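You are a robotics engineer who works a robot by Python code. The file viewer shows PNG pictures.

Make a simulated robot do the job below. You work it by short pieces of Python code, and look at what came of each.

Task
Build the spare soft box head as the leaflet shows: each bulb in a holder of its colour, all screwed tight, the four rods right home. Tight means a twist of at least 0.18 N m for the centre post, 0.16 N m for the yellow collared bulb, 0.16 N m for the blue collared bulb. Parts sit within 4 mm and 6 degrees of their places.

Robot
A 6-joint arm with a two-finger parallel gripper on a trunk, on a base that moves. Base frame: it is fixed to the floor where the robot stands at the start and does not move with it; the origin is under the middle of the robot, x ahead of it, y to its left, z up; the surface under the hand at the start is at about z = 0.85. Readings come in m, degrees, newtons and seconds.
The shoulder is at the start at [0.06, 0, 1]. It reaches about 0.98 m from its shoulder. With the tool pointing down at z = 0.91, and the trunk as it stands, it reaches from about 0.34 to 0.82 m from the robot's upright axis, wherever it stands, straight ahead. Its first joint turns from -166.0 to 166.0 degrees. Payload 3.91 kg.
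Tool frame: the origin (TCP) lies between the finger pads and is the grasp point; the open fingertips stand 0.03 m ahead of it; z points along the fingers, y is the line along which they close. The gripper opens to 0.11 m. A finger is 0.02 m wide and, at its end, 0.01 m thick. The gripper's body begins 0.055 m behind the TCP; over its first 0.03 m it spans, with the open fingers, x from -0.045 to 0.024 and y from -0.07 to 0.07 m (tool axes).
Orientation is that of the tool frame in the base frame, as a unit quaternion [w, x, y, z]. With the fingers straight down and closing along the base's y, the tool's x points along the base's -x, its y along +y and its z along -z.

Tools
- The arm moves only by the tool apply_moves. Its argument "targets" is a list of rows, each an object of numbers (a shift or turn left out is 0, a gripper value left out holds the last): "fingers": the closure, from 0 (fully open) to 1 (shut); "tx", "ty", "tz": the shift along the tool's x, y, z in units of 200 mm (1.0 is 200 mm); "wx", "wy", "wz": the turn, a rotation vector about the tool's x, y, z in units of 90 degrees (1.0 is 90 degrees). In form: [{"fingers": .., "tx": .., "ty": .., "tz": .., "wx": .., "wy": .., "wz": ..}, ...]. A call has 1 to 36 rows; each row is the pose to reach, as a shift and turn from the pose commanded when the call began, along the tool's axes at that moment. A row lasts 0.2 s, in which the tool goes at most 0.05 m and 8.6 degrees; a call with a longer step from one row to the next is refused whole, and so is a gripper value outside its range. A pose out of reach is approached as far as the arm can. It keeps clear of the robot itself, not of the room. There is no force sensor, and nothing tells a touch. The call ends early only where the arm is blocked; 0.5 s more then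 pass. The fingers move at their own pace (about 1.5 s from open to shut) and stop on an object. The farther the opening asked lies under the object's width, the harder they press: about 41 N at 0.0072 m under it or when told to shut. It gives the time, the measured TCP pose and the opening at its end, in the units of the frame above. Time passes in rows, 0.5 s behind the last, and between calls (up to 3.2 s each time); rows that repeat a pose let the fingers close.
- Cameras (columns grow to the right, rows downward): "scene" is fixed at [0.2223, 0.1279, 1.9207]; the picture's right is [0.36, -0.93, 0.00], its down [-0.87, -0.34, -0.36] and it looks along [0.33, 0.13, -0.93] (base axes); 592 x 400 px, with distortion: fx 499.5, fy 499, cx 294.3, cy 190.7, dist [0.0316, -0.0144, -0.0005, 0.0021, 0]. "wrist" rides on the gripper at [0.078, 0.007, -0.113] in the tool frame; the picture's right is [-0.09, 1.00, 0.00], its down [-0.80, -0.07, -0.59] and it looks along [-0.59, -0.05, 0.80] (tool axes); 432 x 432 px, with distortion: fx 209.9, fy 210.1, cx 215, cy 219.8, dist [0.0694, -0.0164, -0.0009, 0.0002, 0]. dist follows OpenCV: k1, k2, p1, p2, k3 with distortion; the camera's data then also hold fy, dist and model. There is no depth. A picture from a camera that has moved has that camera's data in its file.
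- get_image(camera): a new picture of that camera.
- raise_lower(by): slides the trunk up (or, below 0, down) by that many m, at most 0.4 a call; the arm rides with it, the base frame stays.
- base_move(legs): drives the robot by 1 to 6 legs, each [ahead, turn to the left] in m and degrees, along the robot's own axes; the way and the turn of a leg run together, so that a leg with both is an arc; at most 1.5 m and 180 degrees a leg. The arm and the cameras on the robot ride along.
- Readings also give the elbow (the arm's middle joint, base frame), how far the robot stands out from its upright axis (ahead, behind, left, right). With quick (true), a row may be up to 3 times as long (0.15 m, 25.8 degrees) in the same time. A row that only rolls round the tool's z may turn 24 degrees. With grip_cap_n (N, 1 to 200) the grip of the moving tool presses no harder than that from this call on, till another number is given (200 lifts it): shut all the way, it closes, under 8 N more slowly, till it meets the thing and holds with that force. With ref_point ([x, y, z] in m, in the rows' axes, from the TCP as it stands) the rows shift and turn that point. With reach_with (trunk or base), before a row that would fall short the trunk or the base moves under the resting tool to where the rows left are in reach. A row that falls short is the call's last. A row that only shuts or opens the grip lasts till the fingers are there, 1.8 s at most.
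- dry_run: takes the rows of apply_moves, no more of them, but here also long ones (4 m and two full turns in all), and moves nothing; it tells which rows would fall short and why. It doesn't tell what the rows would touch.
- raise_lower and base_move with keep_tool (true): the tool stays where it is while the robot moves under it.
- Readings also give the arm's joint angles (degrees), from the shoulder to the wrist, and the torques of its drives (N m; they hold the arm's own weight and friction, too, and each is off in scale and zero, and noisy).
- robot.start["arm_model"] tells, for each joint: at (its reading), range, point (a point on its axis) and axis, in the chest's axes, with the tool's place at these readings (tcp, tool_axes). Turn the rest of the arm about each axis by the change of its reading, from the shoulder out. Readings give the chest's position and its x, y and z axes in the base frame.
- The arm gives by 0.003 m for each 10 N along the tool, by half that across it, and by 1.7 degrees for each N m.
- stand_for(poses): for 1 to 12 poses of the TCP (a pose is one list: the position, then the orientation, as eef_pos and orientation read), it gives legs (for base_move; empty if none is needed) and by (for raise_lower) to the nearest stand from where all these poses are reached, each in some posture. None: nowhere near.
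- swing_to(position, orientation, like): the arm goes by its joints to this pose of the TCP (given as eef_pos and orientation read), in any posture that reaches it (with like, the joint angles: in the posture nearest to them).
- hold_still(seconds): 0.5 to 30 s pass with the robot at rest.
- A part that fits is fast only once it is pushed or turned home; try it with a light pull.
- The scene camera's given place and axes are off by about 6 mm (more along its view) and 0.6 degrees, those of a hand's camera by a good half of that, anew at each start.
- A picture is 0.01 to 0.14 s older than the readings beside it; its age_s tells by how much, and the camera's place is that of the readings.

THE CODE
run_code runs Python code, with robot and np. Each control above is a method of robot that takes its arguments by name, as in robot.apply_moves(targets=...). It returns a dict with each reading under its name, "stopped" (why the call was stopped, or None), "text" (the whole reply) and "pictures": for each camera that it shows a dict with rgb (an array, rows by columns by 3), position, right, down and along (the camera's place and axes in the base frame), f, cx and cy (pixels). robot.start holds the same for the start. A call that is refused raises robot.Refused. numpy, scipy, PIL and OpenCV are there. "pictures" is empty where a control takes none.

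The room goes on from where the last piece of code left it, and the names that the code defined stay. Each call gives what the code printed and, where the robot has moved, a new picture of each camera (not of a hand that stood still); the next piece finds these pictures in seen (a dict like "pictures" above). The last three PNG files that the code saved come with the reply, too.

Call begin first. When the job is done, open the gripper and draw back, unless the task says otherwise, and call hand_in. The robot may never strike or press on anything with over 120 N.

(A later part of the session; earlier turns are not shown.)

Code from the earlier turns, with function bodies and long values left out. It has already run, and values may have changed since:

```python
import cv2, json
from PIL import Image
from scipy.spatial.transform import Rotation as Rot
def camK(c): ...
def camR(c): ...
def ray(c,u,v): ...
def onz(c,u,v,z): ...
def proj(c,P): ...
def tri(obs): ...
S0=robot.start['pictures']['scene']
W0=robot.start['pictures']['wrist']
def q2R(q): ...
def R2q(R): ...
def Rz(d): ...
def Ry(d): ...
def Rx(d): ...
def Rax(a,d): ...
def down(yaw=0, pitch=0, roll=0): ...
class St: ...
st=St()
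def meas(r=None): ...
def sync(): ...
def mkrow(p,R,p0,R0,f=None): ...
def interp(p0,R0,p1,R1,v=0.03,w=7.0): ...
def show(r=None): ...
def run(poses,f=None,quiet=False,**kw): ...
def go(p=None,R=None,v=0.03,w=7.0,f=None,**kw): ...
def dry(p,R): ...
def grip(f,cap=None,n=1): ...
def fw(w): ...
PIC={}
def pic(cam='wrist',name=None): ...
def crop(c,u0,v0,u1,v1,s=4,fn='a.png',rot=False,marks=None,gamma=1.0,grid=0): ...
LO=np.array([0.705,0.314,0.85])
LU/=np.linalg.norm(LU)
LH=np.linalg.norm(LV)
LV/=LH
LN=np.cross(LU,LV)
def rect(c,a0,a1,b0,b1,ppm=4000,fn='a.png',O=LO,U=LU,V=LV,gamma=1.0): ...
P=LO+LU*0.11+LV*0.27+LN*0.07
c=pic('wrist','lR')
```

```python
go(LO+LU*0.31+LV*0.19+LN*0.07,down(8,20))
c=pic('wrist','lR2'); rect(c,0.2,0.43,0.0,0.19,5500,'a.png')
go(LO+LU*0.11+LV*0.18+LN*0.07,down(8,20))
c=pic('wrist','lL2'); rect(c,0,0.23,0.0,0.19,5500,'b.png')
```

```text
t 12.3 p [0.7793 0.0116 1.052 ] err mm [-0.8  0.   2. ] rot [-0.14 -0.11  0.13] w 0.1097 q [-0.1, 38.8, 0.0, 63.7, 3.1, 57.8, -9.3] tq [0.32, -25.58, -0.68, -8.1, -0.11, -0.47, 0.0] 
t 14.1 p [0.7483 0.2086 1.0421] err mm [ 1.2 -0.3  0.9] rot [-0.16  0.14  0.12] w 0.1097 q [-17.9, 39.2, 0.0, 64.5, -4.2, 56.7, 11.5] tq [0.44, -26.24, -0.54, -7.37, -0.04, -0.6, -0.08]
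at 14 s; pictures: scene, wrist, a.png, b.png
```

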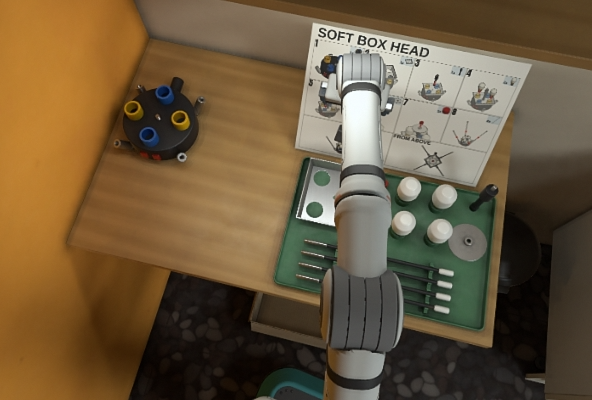

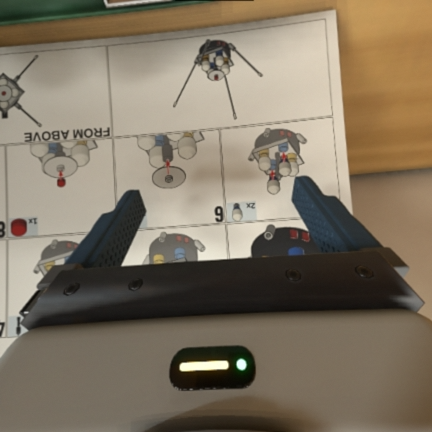

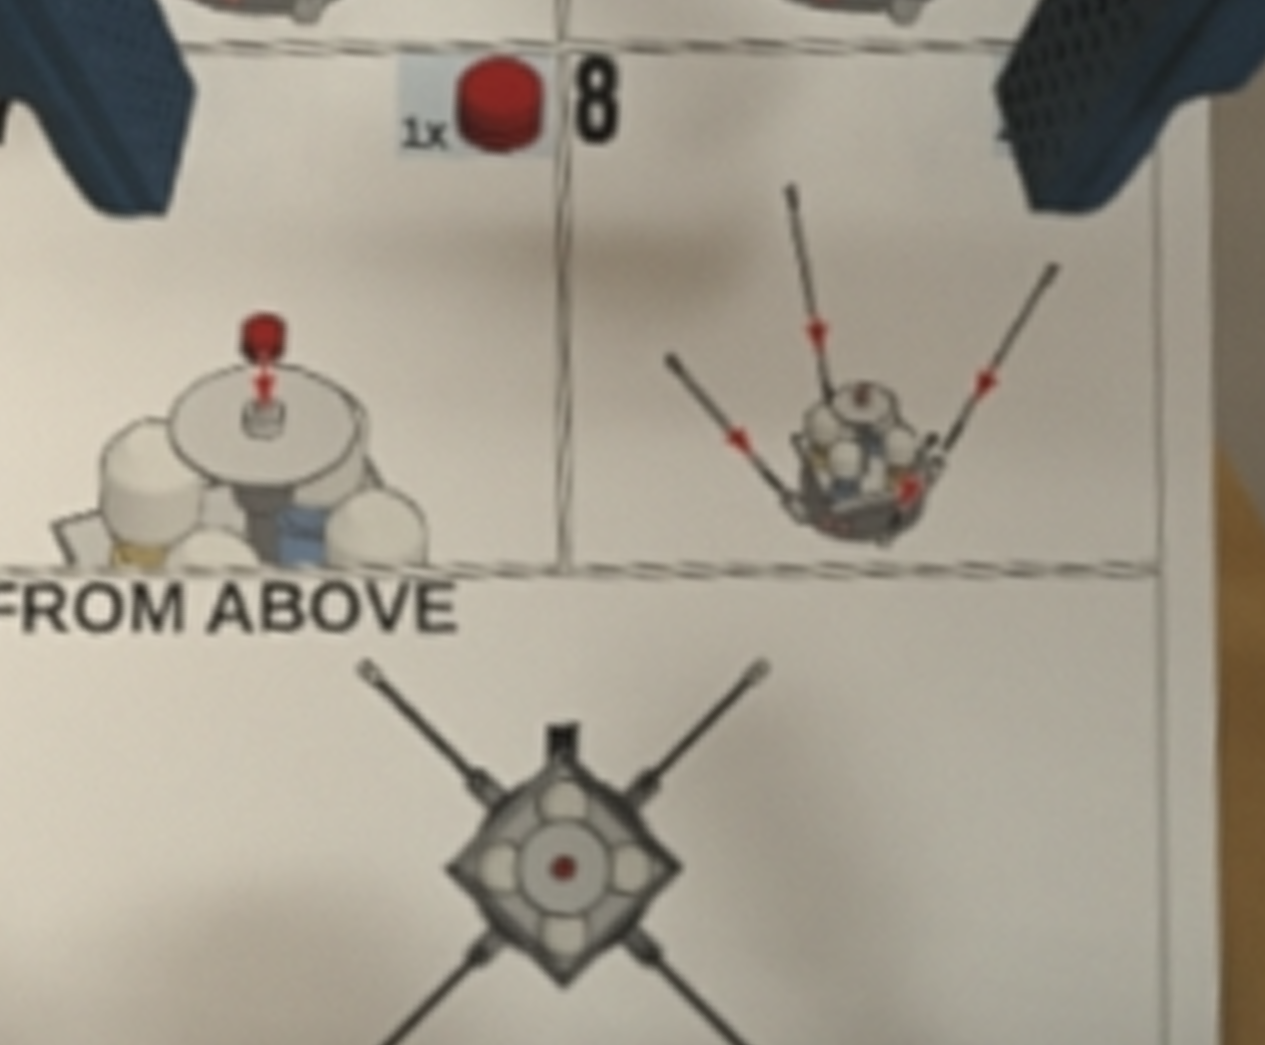

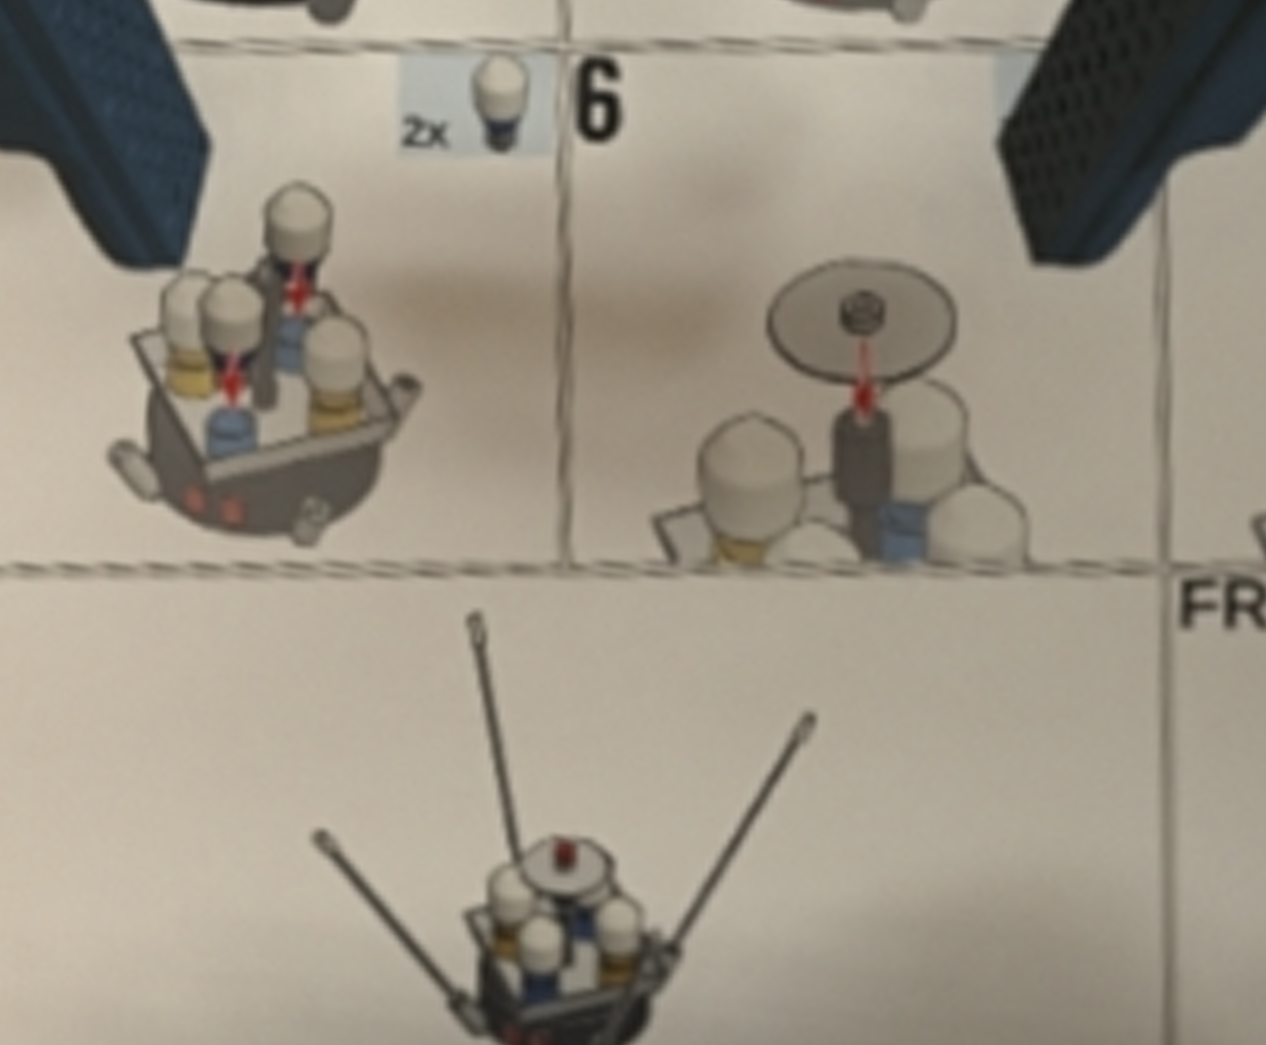

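```python
go([0.62,0.22,1.10],down(15,10))
go([0.52,0.48,1.06],down(40,5))
c=pic('wrist','h0'); crop(c,0,0,432,290,3,'a.png',rot=True)
go([0.58,0.52,1.03],down(60,5))
c=pic('wrist','h1'); crop(c,0,0,432,290,3,'b.png',rot=True)
```

```text
t 15.5 p [0.6198 0.2208 1.1007] err mm [-0.2  0.8  0.7] rot [-0.05  0.04 -0.01] w 0.1097 q [-22.1, 24.2, 0.0, 78.8, -1.5, 67.3, 7.7] tq [0.82, -20.86, -0.39, -8.0, -0.01, -0.27, -0.06] 
t 17.9 p [0.5221 0.4801 1.0607] err mm [2.1 0.1 0.7] rot [-0.05 -0.13 -0.34] w 0.1097 q [-46.4, 38.2, 0.0, 61.7, -0.8, 75.2, 6.9] tq [-0.09, -25.72, -0.31, -7.23, 0.01, -0.34, -0.02] 
t 19.0 p [0.5807 0.5188 1.0316] err mm [ 0.7 -1.2  1.6] rot [-0.07 -0.07  0.15] w 0.1097 q [-44.5, 54.8, 0.0, 35.6, 1.4, 84.8, -15.6] tq [0.54, -29.23, -0.65, -7.48, -0.11, -0.25, 0.02]
at 19 s; pictures: scene, wrist, a.png, b.png
```

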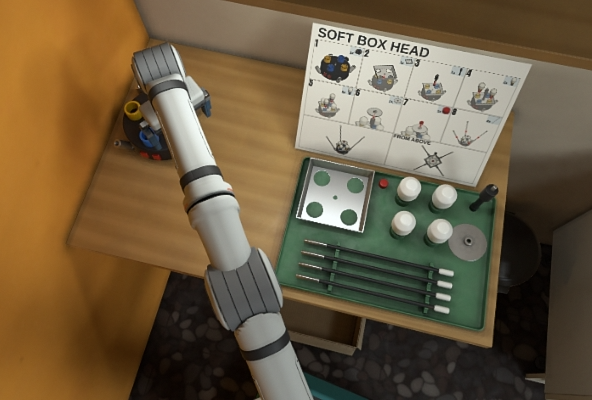

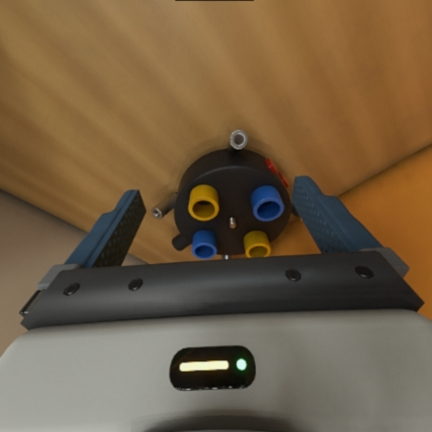

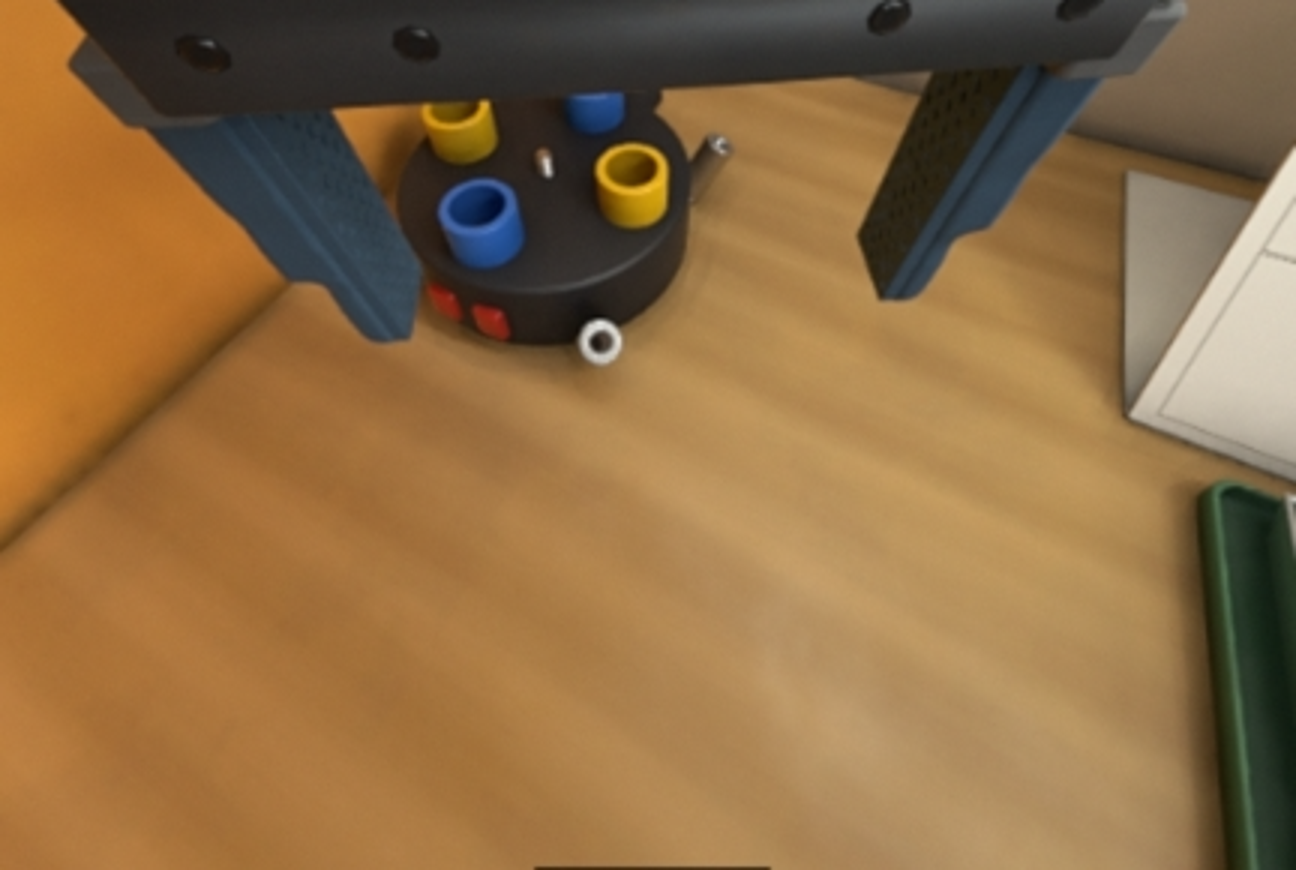

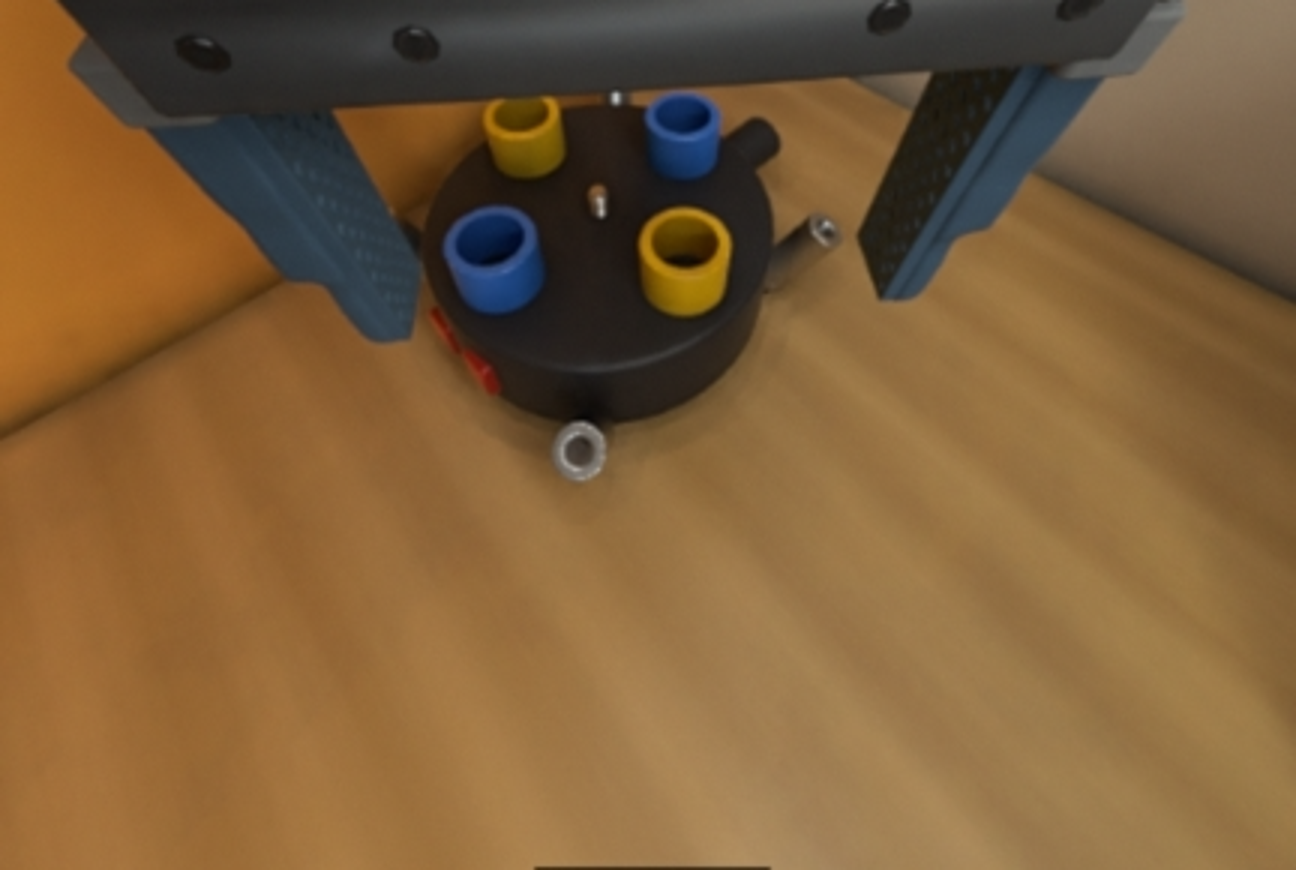

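```python
def rp(x,y): return (431.5-x/3, 289.5-y/3)
def sp(x,y): return (x/2.5-.5,y/2.5-.5)
h0,h1=PIC['h0'],PIC['h1']
F=dict(B1=((478,205),(490,237),(370,335)),Y1=((632,164),(685,235),(450,294)),Y2=((455,108),(522,112),(332,270)),B2=(None,(682,114),(410,231)),
 stud=((542,153),(596,191),(392,289)),s1=((600,342),(579,451),(455,393)),s2=((720,145),(825,232),(503,248)))
for k,(a,b,s) in F.items():
    ob=[(h1,*rp(*b)),(S0,*sp(*s))]+([(h0,*rp(*a))] if a else [])
    print(k,tri(ob), tri([ob[0],ob[2]]) if a else '')
for x,y in [(0,552),(150,420),(288,288)]: print('wall',onz(h0,*rp(x,y),0.85))
for x,y in [(0,438),(280,283),(400,215)]: print('wall',onz(h1,*rp(x,y),0.85))
for x,y in [(850,78),(1040,175),(1290,300)]: print('back',onz(h1,*rp(x,y),0.85))
```

```text
B1 (array([0.5693, 0.6088, 0.9482]), [1.9, 6.4, 4.7]) (array([0.569 , 0.616 , 0.9396]), [0.7, 0.7])
Y1 (array([0.6394, 0.5723, 0.9343]), [4.4, 6.4, 2.1]) (array([0.6328, 0.5706, 0.9409]), [0.8, 0.8])
Y2 (array([0.6166, 0.674 , 0.9429]), [2.6, 7.1, 4.6]) (array([0.6167, 0.6819, 0.9363]), [0.8, 0.8])
B2 (array([0.6807, 0.6284, 0.9423]), [5.2, 5.2]) 
stud (array([0.6268, 0.6245, 0.9256]), [3.6, 6.4, 2.8]) (array([0.6223, 0.6236, 0.9278]), [0.2, 0.2])
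s1 (array([0.5599, 0.5325, 0.9102]), [1.9, 6.1, 4.3]) (array([0.5596, 0.5374, 0.8999]), [0.2, 0.2])
s2 (array([0.7311, 0.57  , 0.8767]), [2.7, 2.3, 1.6]) (array([0.7115, 0.5604, 0.8988]), [0.0, 0.0])
wall [0.3544 0.711  0.85  ]
wall [0.4201 0.7175 0.85  ]
wall [0.5057 0.7322 0.85  ]
wall [0.3611 0.7138 0.85  ]
wall [0.4804 0.73   0.85  ]
wall [0.5501 0.7404 0.85  ]
back [0.8687 0.6777 0.85  ]
back [0.8885 0.5406 0.85  ]
back [0.9067 0.4172 0.85  ]
at 19 s; pictures: none, as the robot has not moved
```

```python
def pic(cam='wrist',name=None):
    r=robot.get_image(camera=cam); c=r['pictures'][cam]
    c['tp'],c['tR']=meas(r if 'eef_pos' in r else None); c['cp'],c['cR']=st.p.copy(),st.R.copy(); c['q']=st.last['joint angles']
    if name: PIC[name]=c
    return c
go([0.55,0.35,1.08],down(30,0))
print(onz(S0,335,197,0.855))
RC=onz(S0,335,197,0.855)
cal=[]
def toolp(center,yaw,z,off=0.0):
    return np.array([center[0],center[1],z])+Rz(yaw)@np.array([off,0,0])
for yaw,z,off in [(30,1.02,0.0),(75,0.99,0.0),(120,1.02,0.01)]:
    go(toolp(RC,yaw,z,off),down(yaw,0))
    cal.append(pic())
crop(cal[0],0,0,432,290,3,'a.png',rot=True)
print(robot.get_image(camera='wrist')['text'])
```

```text
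t 20.6 p [0.5502 0.3526 1.0811] err mm [0.2 2.6 1.1] rot [ 0.03 -0.11  0.02] w 0.1097 q [-35.7, 30.0, 0.0, 72.2, -0.1, 77.8, 5.8] tq [0.3, -22.88, -0.84, -7.44, -0.11, -0.11, -0.04] 
[0.6202 0.1837 0.855 ]
t 22.4 p [0.6196 0.1847 1.0203] err mm [-0.6  1.   0.3] rot [-0.   -0.    0.13] w 0.1097 q [-18.3, 29.8, 0.0, 82.1, -0.1, 68.1, -11.8] tq [0.67, -21.97, -0.69, -7.29, -0.14, -0.22, -0.05] 
t 24.2 p [0.6198 0.1841 0.9912] err mm [-0.4  0.4  1.2] rot [-0.07  0.09 -0.11] w 0.1097 q [-18.2, 31.3, 0.0, 84.3, -0.1, 64.4, -56.8] tq [0.56, -22.27, -0.63, -7.1, -0.09, -0.08, 0.03] 
t 25.9 p [0.6145 0.1926 1.0221] err mm [-0.7  0.3  2.1] rot [-0.26  0.02  0.41] w 0.1097 q [-19.3, 29.5, 0.0, 82.4, -0.2, 68.2, -100.9] tq [0.51, -22.9, -0.33, -6.66, -0.01, -0.26, 0.03] 
taken
at 26 s; pictures: scene, wrist, a.png
```

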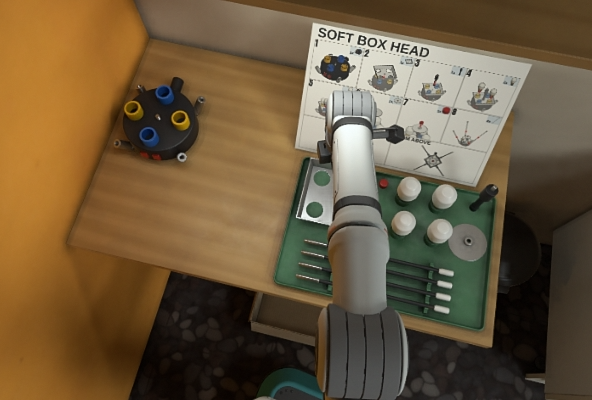

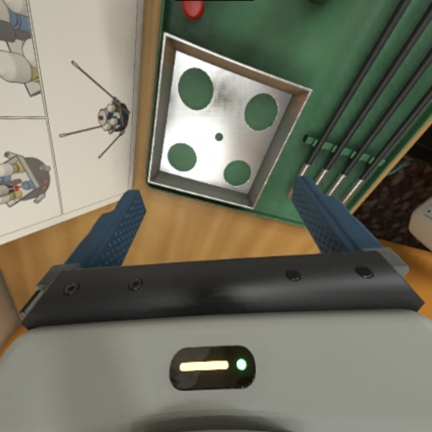

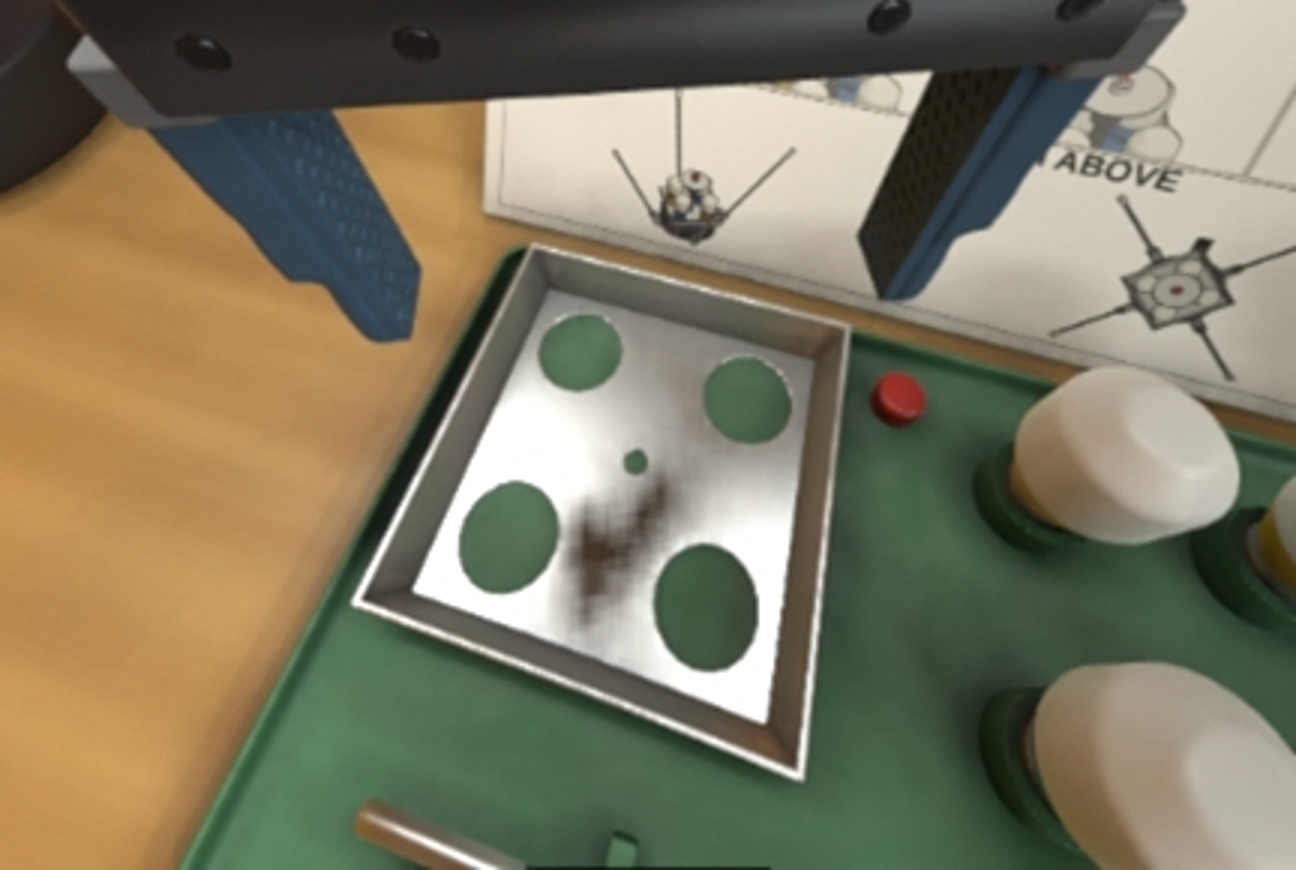

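```python
for yaw,z,off,pit in [(90,1.06,0.03,0),(45,1.06,-0.04,0),(0,1.05,0.0,15),(0,0.95,0.0,0),(-40,0.97,0.02,0),(-80,0.95,0.0,0),(-80,1.04,0.02,-15),(-120,1.0,0.0,0),(-170,1.03,0.02,0),(-130,1.06,-0.02,10),(-60,1.03,0,15),(-15,1.0,0.02,-10)]:
    go(toolp(RC,yaw,z,off),down(yaw,pit),quiet=True)
    cal.append(pic())
ims=[c['rgb'][:290] for c in cal]+[np.zeros((290,432,3),np.uint8)]
Image.fromarray(np.vstack([np.hstack(ims[i*4:i*4+4]) for i in range(4)])).save('a.png')
p0,R0=meas(robot.start)
HE_t=R0.T@(W0['position']-p0); HE_R=R0.T@camR(W0); print(HE_t,HE_R)
for c in cal:
    t=c['tR'].T@(c['position']-c['tp']); Rr=c['tR'].T@camR(c)
    print(t, np.degrees(Rot.from_matrix(Rr@HE_R.T).as_rotvec()), (c['tp']-c['cp'])*1000, np.degrees(Rot.from_matrix(c['tR']@c['cR'].T).as_rotvec()))
```

```text
[ 0.0799  0.0084 -0.1145] [[-0.0871 -0.8008 -0.5926]
 [ 0.9962 -0.0703 -0.0515]
 [-0.0004 -0.5948  0.8038]]
[ 0.0802  0.0082 -0.1123] [0.0318 0.0395 0.034 ] [-0.6033  1.012   0.3   ] [-0.     -0.      0.1285]
[ 0.0771  0.0074 -0.111 ] [ 0.2032  0.052  -0.2174] [-0.4033  0.412   1.2   ] [-0.0698  0.0909 -0.1143]
[ 0.0763  0.0077 -0.1122] [ 0.031  -0.0004  0.1789] [-0.7033  0.2518  2.1   ] [-0.2557  0.0153  0.4108]
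[ 0.0756  0.0083 -0.1135] [-0.0405  0.0355  0.101 ] [-0.2033 -0.488   0.1   ] [-0.3242 -0.     -0.1621]
[ 0.077   0.0094 -0.1116] [0.1635 0.0097 0.2   ] [-0.4191 -0.2037  0.9   ] [0.1059 0.0439 0.178 ]
[ 0.079   0.0088 -0.1118] [0.0188 0.1013 0.076 ] [0.1967 1.912  0.9   ] [-0.0299  0.1816  0.2271]
[ 0.0793  0.0089 -0.1099] [-0.0468 -0.0843  0.0762] [-0.1033 -1.488   3.9   ] [-0.1146  0.2292  0.    ]
[ 0.0792  0.0056 -0.1118] [-0.0629  0.0523  0.1373] [0.3758 0.9678 1.6   ] [-0.0293  0.2546 -0.1327]
[ 0.0812  0.0059 -0.1121] [-0.0116 -0.0122  0.0406] [-0.6033  0.312   0.3   ] [ 0.1473  0.1756 -0.1834]
[ 0.0787  0.0064 -0.1125] [0.0169 0.1144 0.1075] [ 0.6237  2.0082 -0.1   ] [-0.154  -0.0078 -0.097 ]
[ 0.0789  0.0052 -0.1109] [-0.0124  0.0708 -0.0856] [-0.0033  0.112   1.3   ] [-0.3131  0.0839 -0.2544]
[ 0.0787  0.006  -0.1115] [-0.0558 -0.0356 -0.0013] [ 6.4928  1.585  -8.4   ] [ 0.438   0.2691 15.6541]
[ 0.0797  0.0055 -0.1123] [0.0648 0.1043 0.042 ] [ 1.4409  8.4911 -9.1   ] [ 0.4605  0.1859 15.7185]
[ 0.0805  0.0087 -0.1116] [ 0.0264 -0.061   0.1161] [ 4.2967  4.712  -7.7   ] [ 0.3244 -0.2061 15.6077]
[ 0.0797  0.0075 -0.1133] [0.0228 0.0155 0.1418] [ 6.1781 11.9884 -8.2   ] [ 0.2109  0.1872 15.7891]
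at 46 s; pictures: scene, wrist, a.png
```

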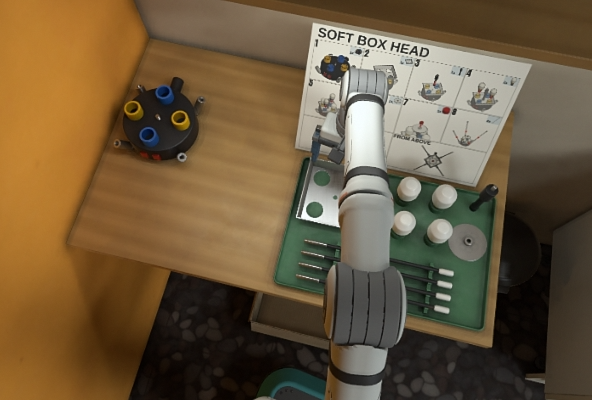

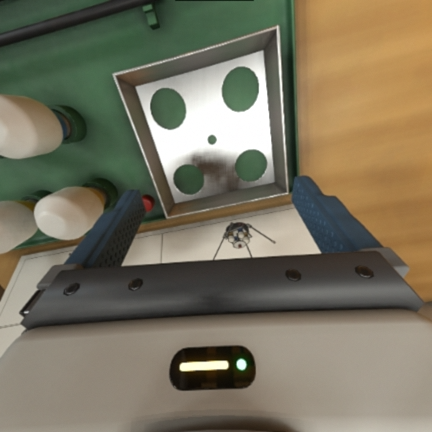

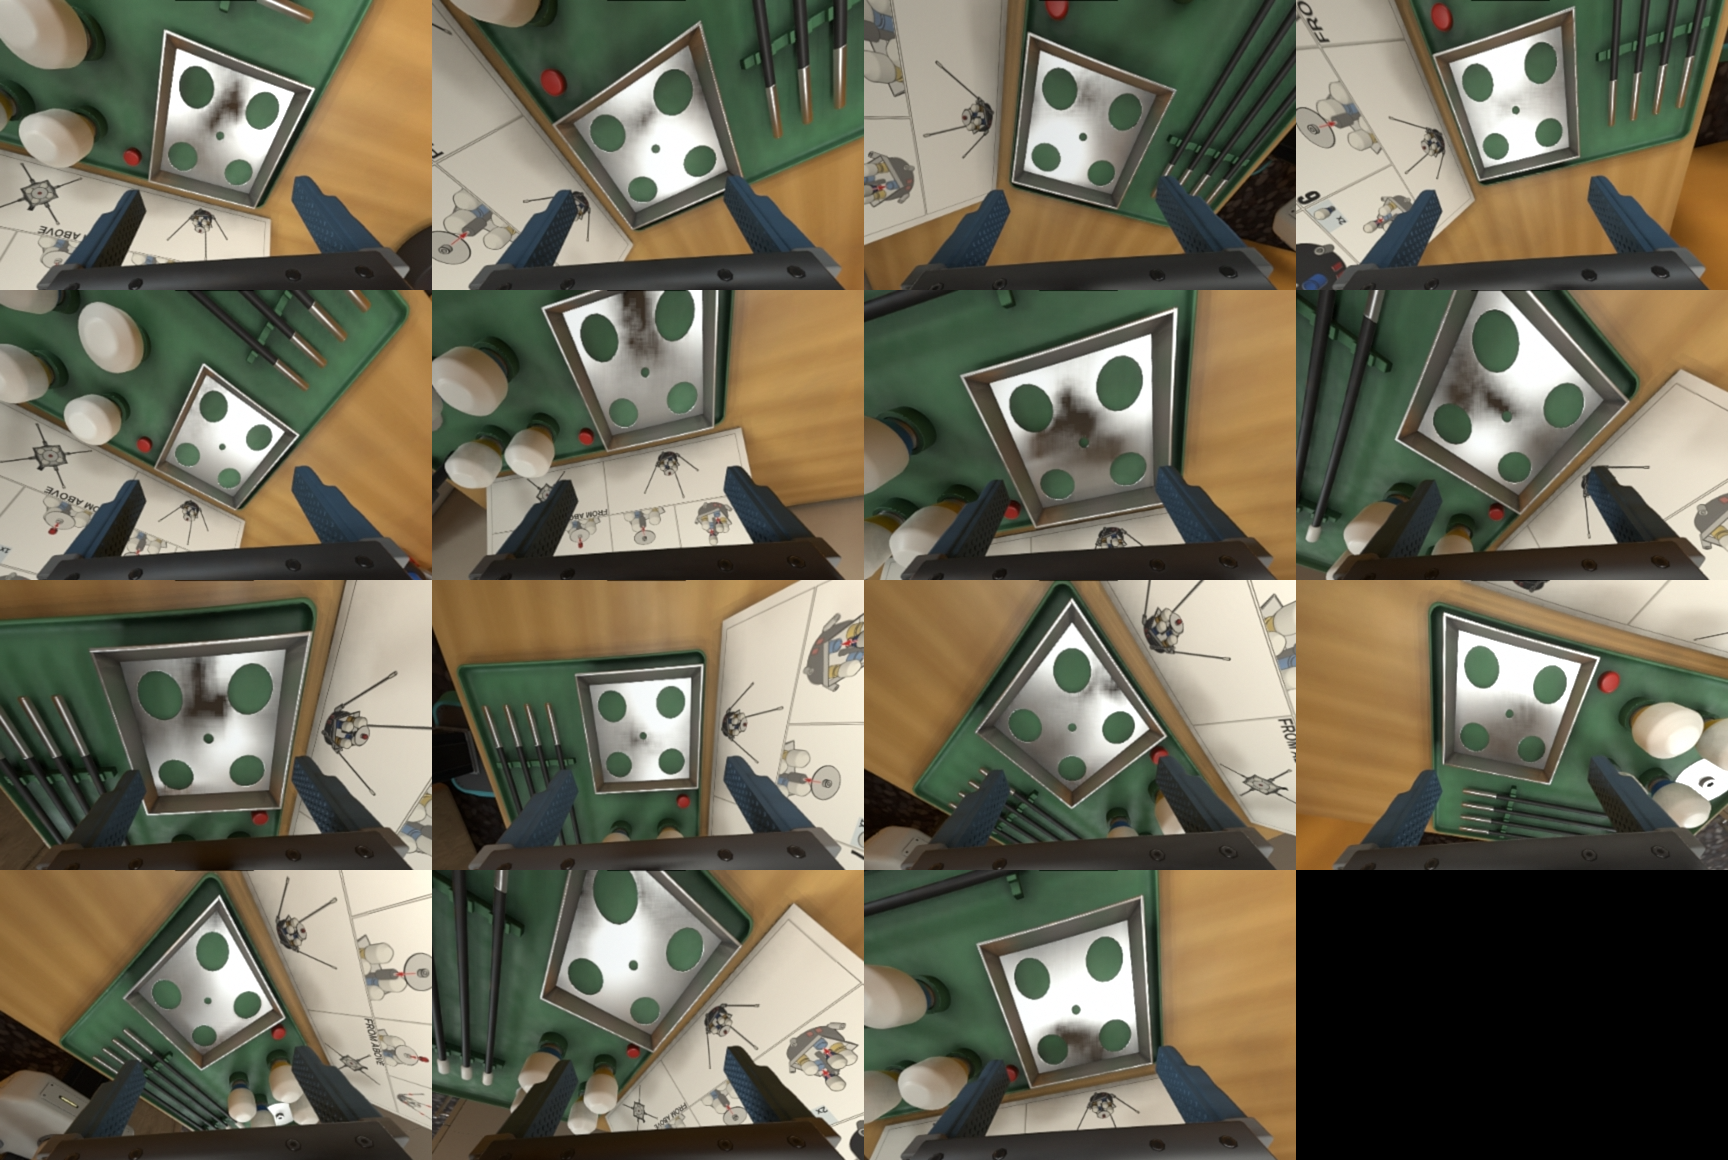

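```python
sync()
print(st.last['text'])
from scipy.optimize import least_squares
from scipy.ndimage import map_coordinates, gaussian_filter
def pj(P,pos,Rc,c):
    q=(np.atleast_2d(P)-pos)@Rc; x=q[:,0]/q[:,2]; y=q[:,1]/q[:,2]; r2=x*x+y*y; k1,k2,p1,p2,k3=c['dist']
    d=1+k1*r2+k2*r2*r2; xd=x*d+2*p1*x*y+p2*(r2+2*x*x); yd=y*d+p1*(r2+2*y*y)+2*p2*x*y
    return np.c_[xd*c['f']+c['cx'],yd*c['fy']+c['cy']]
def unpj(uv,c):
    p=cv2.undistortPointsIter(np.array(uv,float).reshape(-1,1,2),camK(c),np.array(c['dist']),None,None,(3,50,1e-9))[:,0]
    return np.c_[p,np.ones(len(p))]
def plane_pts(uv,pos,Rc,c,z):
    d=unpj(uv,c)@Rc.T; return pos+d*((z-pos[2])/d[:,2])[:,None]
from skimage import measure as skm
```

```text
clock: 46.1
eef_pos: [0.6457, 0.1905, 0.9918]
orientation: [-0.089, -0.007, 0.996, 0.001]
grip_width: 0.1097
joint angles: [-17.0, 40.4, 0.0, 68.8, 3.1, 80.6, 15.5]
joint torques: [0.59, -25.62, -0.33, -6.59, -0.12, -0.03, 0.01]
elbow: [0.3374, 0.085, 1.2819]
joints allow a turn about the tool's z of: [150.0, -180.0]
trunk travel left (down, up): [-0.425, 0.185]
robot x, y, heading: [0.0045, 0.0037, -0.0]
stands out: [0.736, 0.26, 0.263, 0.263]
chest position: [-0.0008, 0.0007, 1.0009]
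chest axes: [[1.0, 0.0, -0.0001], [0.0, 1.0, 0.0], [0.0001, 0.0, 1.0]]
Traceback (most recent call last):
  File "code13", line 15, in <module>
    from skimage import measure as skm
ModuleNotFoundError: No module named 'skimage'
at 46 s; pictures: none, as the robot has not moved
```

```python
def samp(img,uv):
    uv=np.asarray(uv); sh=uv.shape[:-1]; u=uv[...,0].ravel(); v=uv[...,1].ravel()
    return np.stack([map_coordinates(img[...,k].astype(float),[v,u],order=1,mode='nearest') for k in range(3)],-1).reshape(*sh,3)
def edge_on(img,uv,nrm,L=3.0):
    # strongest colour step along nrm within +-L px; returns points and strength
    s=np.arange(-L-1,L+1.01,0.25)
    pr=samp(img,uv[:,None,:]+nrm[:,None,:]*s[None,:,None])
    g=np.linalg.norm(pr[:,6:]-pr[:,:-6],axis=-1); sc=s[3:-3]
    i=np.argmax(g,1); out=[]
    for k in range(len(uv)):
        a=max(0,i[k]-4);b=min(len(sc),i[k]+5); w=np.clip(g[k,a:b]-0.6*g[k,i[k]],0,None)
        out.append((sc[a:b]*w).sum()/(w.sum()+1e-9))
    out=np.array(out)
    return uv+nrm*out[:,None], g[np.arange(len(uv)),i], out
def holes_of(c,z=0.856):
    im=c['rgb'].astype(float); g=(im[...,1]-im[...,0])/(im.sum(-1)+30)
    m=(g>0.05).astype(np.uint8); n,lab,stt,cen=cv2.connectedComponentsWithStats(m,connectivity=4)
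    out=[]
    for i in range(1,n):
        x,y,w,h,a=stt[i]
        if a<25 or a>4000 or y<2 or y+h>250: continue
        P=onz(c,*cen[i],z)
        if np.linalg.norm(P[:2]-RC[:2])>0.068: continue
        ct=max(cv2.findContours((lab==i).astype(np.uint8),cv2.RETR_EXTERNAL,cv2.CHAIN_APPROX_NONE)[0],key=len)[:,0].astype(float)
        e=cv2.fitEllipse(ct.astype(np.float32))
        if abs(np.pi*(e[1][0]+1)*(e[1][1]+1)/4/a-1)>0.15: continue
        nr=ct-cen[i]; nr/=np.linalg.norm(nr,axis=1)[:,None]
        pts,s,o=edge_on(im,ct,nr,2.0)
        out.append((P,pts[s>25]))
    return out
def fitcirc(P):
    A=np.c_[2*P[:,:2],np.ones(len(P))]; s=np.linalg.lstsq(A,(P[:,:2]**2).sum(1),rcond=None)[0]
    return s[:2],np.sqrt(s[2]+s[0]**2+s[1]**2)
HN=[RC[:2]+(Rz(8)@np.array([a,b,0]))[:2] for a,b in [(0,0),(.039,.039),(-.039,.039),(-.039,-.039),(.039,-.039)]]
OBS=[]
for j,c in enumerate(cal):
    hs=holes_of(c); s=''
    for P,pts in hs:
        k=int(np.argmin([np.linalg.norm(P[:2]-h) for h in HN]))
        ce,r=fitcirc(plane_pts(pts,c['position'],camR(c),c,0.856))
        OBS.append((j,k,pts)); s+=f' {k}:({ce[0]*1000:.1f},{ce[1]*1000:.1f},r{r*1000:.1f})'
    print(j,s)
```

```text
0  3:(576.8,143.4,r18.9) 2:(565.4,220.7,r19.1) 0:(609.9,187.7,r5.0) 4:(654.6,154.6,r19.2) 1:(642.9,232.3,r19.1)
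1  3:(578.1,144.2,r19.3) 4:(655.7,156.0,r19.3) 0:(611.1,188.9,r4.8) 2:(566.4,221.8,r19.1) 1:(644.0,233.5,r19.0)
2  4:(655.1,155.2,r19.4) 3:(577.3,143.3,r19.2) 0:(610.4,188.2,r4.9) 1:(643.5,233.2,r19.2) 2:(565.9,221.1,r19.0)
3  3:(577.1,143.9,r19.2) 4:(655.0,155.7,r19.3) 0:(610.1,188.6,r4.9) 2:(565.6,221.6,r19.1) 1:(643.3,233.4,r19.1)
4  3:(578.7,143.7,r19.1) 2:(567.2,221.5,r19.0) 4:(656.0,155.2,r19.0) 1:(644.5,232.6,r19.0)
5  3:(577.7,145.0,r19.2) 0:(610.5,189.6,r4.9) 1:(643.3,234.1,r19.1) 4:(654.9,156.5,r19.1)
6  2:(566.9,222.4,r19.3) 3:(578.5,144.5,r19.3) 0:(611.4,189.1,r5.0) 1:(644.4,233.9,r19.1) 4:(656.0,156.1,r19.1)
7  2:(566.8,221.0,r19.4) 1:(644.9,232.4,r19.4) 3:(578.0,142.6,r19.4) 0:(611.6,187.6,r5.2) 4:(656.1,154.2,r19.2)
8  1:(644.1,233.5,r19.4) 2:(566.2,221.8,r19.3) 0:(610.8,188.6,r5.0) 4:(655.3,155.7,r19.1) 3:(577.4,143.7,r19.2)
9  1:(644.6,231.9,r19.1) 2:(567.0,220.2,r19.1) 4:(656.2,154.2,r19.2) 3:(578.5,142.5,r19.1)
10  1:(643.7,232.2,r19.3) 2:(566.1,220.4,r19.1) 4:(655.3,154.6,r19.1) 0:(610.7,187.5,r4.9) 3:(577.6,142.7,r19.0)
11  1:(645.1,233.1,r19.1) 4:(656.7,155.5,r19.0) 0:(612.3,188.4,r4.9) 2:(567.9,221.3,r19.0) 3:(579.4,143.6,r18.9)
12  1:(644.5,232.8,r19.2) 2:(566.9,221.0,r19.0) 4:(656.0,155.1,r19.1) 3:(578.4,143.5,r18.9)
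13  1:(645.0,233.7,r19.2) 3:(579.1,144.2,r19.2) 0:(612.2,189.0,r4.9) 4:(656.4,156.0,r19.0)
14  2:(567.1,221.0,r19.3) 3:(578.7,142.6,r19.3) 0:(612.1,187.6,r5.0) 1:(645.2,232.6,r19.3) 4:(656.8,154.5,r19.3)
at 46 s; pictures: none, as the robot has not moved
```

```python
def rv(x): return Rot.from_rotvec(x).as_matrix()
def fitcal(src,idx):
    def pose(c,x):
        if src=='pic': 
            Rt=camR(c)@HE_R.T; pt=c['position']-Rt@HE0
        elif src=='eef': Rt,pt=c['tR'],c['tp']
        else: Rt,pt=c['cR'],c['cp']
        return pt+Rt@(HE0+x[:3]), Rt@rv(x[3:6])@HE_R
    def res(x,det=False):
        out=[];per={}
        for j,k,pts in OBS:
            if j not in idx: continue
            pos,Rc=pose(cal[j],x); P=plane_pts(pts,pos,Rc,cal[j],x[8])
            ce=x[6:8]+(0 if k==0 else x[10]*np.array([np.cos(x[9]+np.pi/2*(k-1)),np.sin(x[9]+np.pi/2*(k-1))]))
            cc,r=fitcirc(P); e=(cc-ce)*1000; out+=list(e); per.setdefault(j,[]).append(e)
        if det: return per
        return np.r_[out,x[:3]*1000/4*0.5,np.degrees(x[3:6])/0.5*0.5]
    x0=np.r_[np.zeros(6),0.611,0.188,0.856,np.radians(53.5),0.0555]
    s=least_squares(res,x0,x_scale=1e-3); x=s.x
    print(src,'rms',np.sqrt(np.mean(s.fun**2)).round(3),'HE',(HE0+x[:3]),'rot',np.degrees(x[3:6]),'C',x[6:9],np.degrees(x[9]),x[10])
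    print('  ',{j:np.round(np.mean(v,0),1).tolist() for j,v in res(x,True).items()})
    return x
HE0=np.mean([c['tR'].T@(c['position']-c['tp']) for c in cal],0); print(HE0)
HE_R=Rot.from_matrix([c['tR'].T@camR(c) for c in cal]).mean().as_matrix()
xp=fitcal('pic',range(15)); xe=fitcal('eef',range(15)); xc=fitcal('cmd',range(11)); _=fitcal('pic',range(11))
for c in cal[:11]:
    Rt=camR(c)@HE_R.T; pt=c['position']-Rt@HE0
    print(np.round((pt-c['cp'])*1000,1),np.round(np.degrees(Rot.from_matrix(Rt@c['cR'].T).as_rotvec()),2),np.round((pt-c['tp'])*1000,1))
```

```text
[ 0.0787  0.0073 -0.1119]
pic rms 0.564 HE [ 0.079   0.0069 -0.1094] rot [ 0.1769 -0.0104 -0.707 ] C [0.6111 0.1881 0.8538] 54.22976785667315 0.055517965378753246
   {0: [-1.2, -0.8], 1: [0.1, 0.4], 2: [-0.3, 0.1], 3: [-0.2, 0.3], 4: [0.3, -0.0], 5: [-0.2, 0.4], 6: [0.1, 0.9], 7: [0.0, -0.8], 8: [-0.4, 0.6], 9: [0.4, -0.3], 10: [-0.5, -0.5], 11: [1.2, 0.7], 12: [-0.2, -0.1], 13: [0.7, -0.2], 14: [0.4, -0.7]}
eef rms 0.549 HE [ 0.0792  0.0056 -0.1087] rot [-0.1894 -0.4015 -0.0324] C [0.612  0.1869 0.8578] 53.48717066422135 0.05468257786819373
   {0: [0.2, 0.3], 1: [-0.8, 0.6], 2: [0.4, -0.2], 3: [0.1, -0.6], 4: [-0.4, -0.8], 5: [0.0, 0.6], 6: [-0.3, -0.4], 7: [0.4, 0.8], 8: [-0.4, 0.4], 9: [0.2, -0.4], 10: [-0.7, -0.5], 11: [0.3, 1.3], 12: [0.2, -0.9], 13: [-0.0, -0.6], 14: [0.7, 0.1]}
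cmd rms 0.517 HE [ 0.0803  0.002  -0.1091] rot [-1.0326 -0.2522  0.0035] C [0.6119 0.1868 0.8518] 53.31541147137639 0.0557452789054151
   {0: [0.5, -0.2], 1: [-0.2, 0.4], 2: [1.1, -0.5], 3: [-0.6, 0.2], 4: [-0.4, -0.2], 5: [0.4, -0.2], 6: [-0.5, 0.9], 7: [-0.1, 0.1], 8: [-0.1, -0.7], 9: [-0.0, -0.5], 10: [-0.2, 0.5]}
pic rms 0.498 HE [ 0.0794  0.0064 -0.1091] rot [ 0.0517 -0.0305 -0.6426] C [0.6108 0.1881 0.8529] 54.134171325090755 0.05564802168473991
   {0: [-1.1, -0.9], 1: [0.4, 0.3], 2: [0.1, -0.1], 3: [-0.0, 0.1], 4: [0.5, -0.0], 5: [0.1, 0.5], 6: [0.3, 0.8], 7: [0.1, -0.8], 8: [-0.4, 0.7], 9: [0.6, -0.0], 10: [-0.3, -0.4]}
[-2.4  1.   0.7] [-0.01  0.01  0.16] [-1.8  0.   0.4]
[-0.1  2.   0.3] [-0.14 -0.08  0.17] [ 0.3  1.6 -0.9]
[-2.2  2.3  2.4] [-0.23  0.02  0.29] [-1.5  2.   0.3]
[-1.3  2.7  1.6] [-0.33  0.06 -0.2 ] [-1.1  3.2  1.5]
[-0.3  2.2  0.7] [ 0.02 -0.07  0.04] [ 0.1  2.4 -0.2]
[-0.2  3.4  0.6] [-0.02  0.26  0.22] [-0.4  1.5 -0.3]
[-0.5  0.2  2.1] [-0.04  0.12 -0.01] [-0.4  1.7 -1.8]
[-1.   0.1  1.4] [ 0.05  0.22 -0.21] [-1.4 -0.9 -0.2]
[-2.3  2.4  0.5] [ 0.11  0.13 -0.16] [-1.7  2.1  0.2]
[-0.3  1.9  0.4] [-0.07  0.01 -0.14] [-1.  -0.1  0.5]
[-1.5  1.3  0.3] [-0.29  0.03 -0.11] [-1.5  1.2 -1. ]
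at 46 s; pictures: none, as the robot has not moved
```

```python
def run(poses,f=None,quiet=False,tol=(0.008,3.0),**kw):
    i=0
    while i<len(poses):
        ch=[poses[i]]; i+=1
        while i<len(poses) and len(ch)<36 and np.degrees(Rot.from_matrix(st.R.T@poses[i][1]).magnitude())<170:
            ch.append(poses[i]); i+=1
        rows=[mkrow(p,R,st.p,st.R,f) for p,R in ch]
        r=robot.apply_moves(targets=rows,**kw); st.last=r
        st.p,st.R=np.array(ch[-1][0]),ch[-1][1]
        p,R=meas(); extra=[l for l in r['text'].split('\n') if l.split(':')[0] not in KNOWN]
        if extra: print('EXTRA',extra)
        if r['stopped'] or np.linalg.norm(p-st.p)>tol[0] or np.degrees(Rot.from_matrix(R@st.R.T).magnitude())>tol[1] or any('short' in l for l in extra):
            show(); print(r['text']); sync(); raise RuntimeError('stopped or short: '+str(r['stopped']))
    if not quiet: show()
    return r
KNOWN=set(l.split(':')[0] for l in st.last['text'].split('\n'))
POFF=np.mean([c['position']-camR(c)@HE_R.T@HE0-c['tp'] for c in cal],0); print(POFF)
def tpose(c):
    Rt=camR(c)@HE_R.T; pt=c['position']-Rt@HE0-POFF
    return (pt+c['tp'])/2, Rot.from_matrix([Rt,c['tR']]).mean().as_matrix()
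def fitcal2():
    def res(x,det=False):
        out=[];per={}
        for j,k,pts in OBS:
            pt,Rt=TP[j]; pos,Rc=pt+Rt@(HE0+x[:3]), Rt@rv(x[3:6])@HE_R
            P=plane_pts(pts,pos,Rc,cal[j],x[8])
            ce=x[6:8]+(0 if k==0 else x[10]*np.array([np.cos(x[9]+np.pi/2*(k-1)),np.sin(x[9]+np.pi/2*(k-1))]))
            cc,r=fitcirc(P); e=(cc-ce)*1000; out+=list(e); per.setdefault(j,[]).append(e)
        if det: return per
        o=[]
        for j,v in per.items():
            v=np.array(v); m=v.mean(0); o+=list(m/0.45)+list(((v-m)/0.15).ravel())
        return np.r_[o,x[:3]*1000/3,np.degrees(x[3:6])/0.35]
    TP=[tpose(c) for c in cal]
    x0=np.r_[np.zeros(6),0.611,0.188,0.856,np.radians(53.5),0.0555]
    s=least_squares(res,x0,x_scale=1e-3); x=s.x
    print('rms',np.sqrt(np.mean(s.fun**2)).round(3),'HE',(HE0+x[:3]),'rot',np.degrees(x[3:6]),'C',x[6:9],np.degrees(x[9]),x[10])
    print('sd',np.sqrt(np.diag(np.linalg.inv(s.jac.T@s.jac)))*1000)
    print('  ',{j:np.round(np.mean(v,0),1).tolist() for j,v in res(x,True).items()})
    return x
xh=fitcal2(); CT=HE0+xh[:3]; CR=rv(xh[3:6])@HE_R
def cpose(c):
    if 'tp' not in c or c['f']>400: return np.array(c['position']),camR(c)
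    pt,Rt=tpose(c); return pt+Rt@CT, Rt@CR
go([0.55,0.38,1.0],down(20,0))
co=pic(); grip(1.0,cap=200); cc=pic()
fp=lambda w:[[x,y,z] for x in(-.01,.01) for y in (-w/2,w/2) for z in (0.03,0.0)]
crop(co,90,150,350,280,5,'a.png',marks=pj(np.array(fp(0.1097)),CT,CR,co))
crop(cc,170,150,270,280,8,'b.png',marks=pj(np.array(fp(0.0)),CT,CR,co),grid=10)
```

```text
[-0.0008  0.0013 -0.    ]
rms 0.804 HE [ 0.0787  0.0058 -0.1088] rot [-0.1391 -0.2056 -0.1637] C [0.612  0.1868 0.8567] 53.629682020983545 0.05484339598581715
sd [0.4557 0.5011 0.8793 1.49   1.4557 3.6861 0.1241 0.1274 0.905  3.7078 0.13  ]
   {0: [-0.5, -0.2], 1: [-0.3, 0.4], 2: [0.0, -0.0], 3: [-0.2, -0.0], 4: [-0.1, -0.5], 5: [-0.1, 0.7], 6: [-0.2, 0.1], 7: [0.2, -0.1], 8: [-0.6, 0.6], 9: [0.3, -0.5], 10: [-0.6, -0.4], 11: [0.7, 1.0], 12: [0.1, -0.5], 13: [0.4, -0.2], 14: [0.7, -0.4]}
t 48.1 p [0.5499 0.3791 0.9998] err mm [-0.1 -0.9 -0.2] rot [-0.17 -0.38 -0.19] w 0.1097 q [-37.8, 35.0, 0.0, 76.6, -0.3, 68.2, 18.1] tq [1.74, -24.42, -0.63, -7.23, -0.02, -0.24, -0.07] 
t 49.9 p [0.5503 0.3788 0.9996] err mm [ 0.3 -1.2 -0.4] rot [-0.05 -0.36 -0.19] w 0.0 q [-37.7, 35.0, 0.0, 76.5, -0.2, 68.2, 18.0] tq [0.47, -24.15, -0.74, -7.1, -0.07, -0.15, -0.03]
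at 50 s; pictures: scene, wrist, a.png, b.png
```

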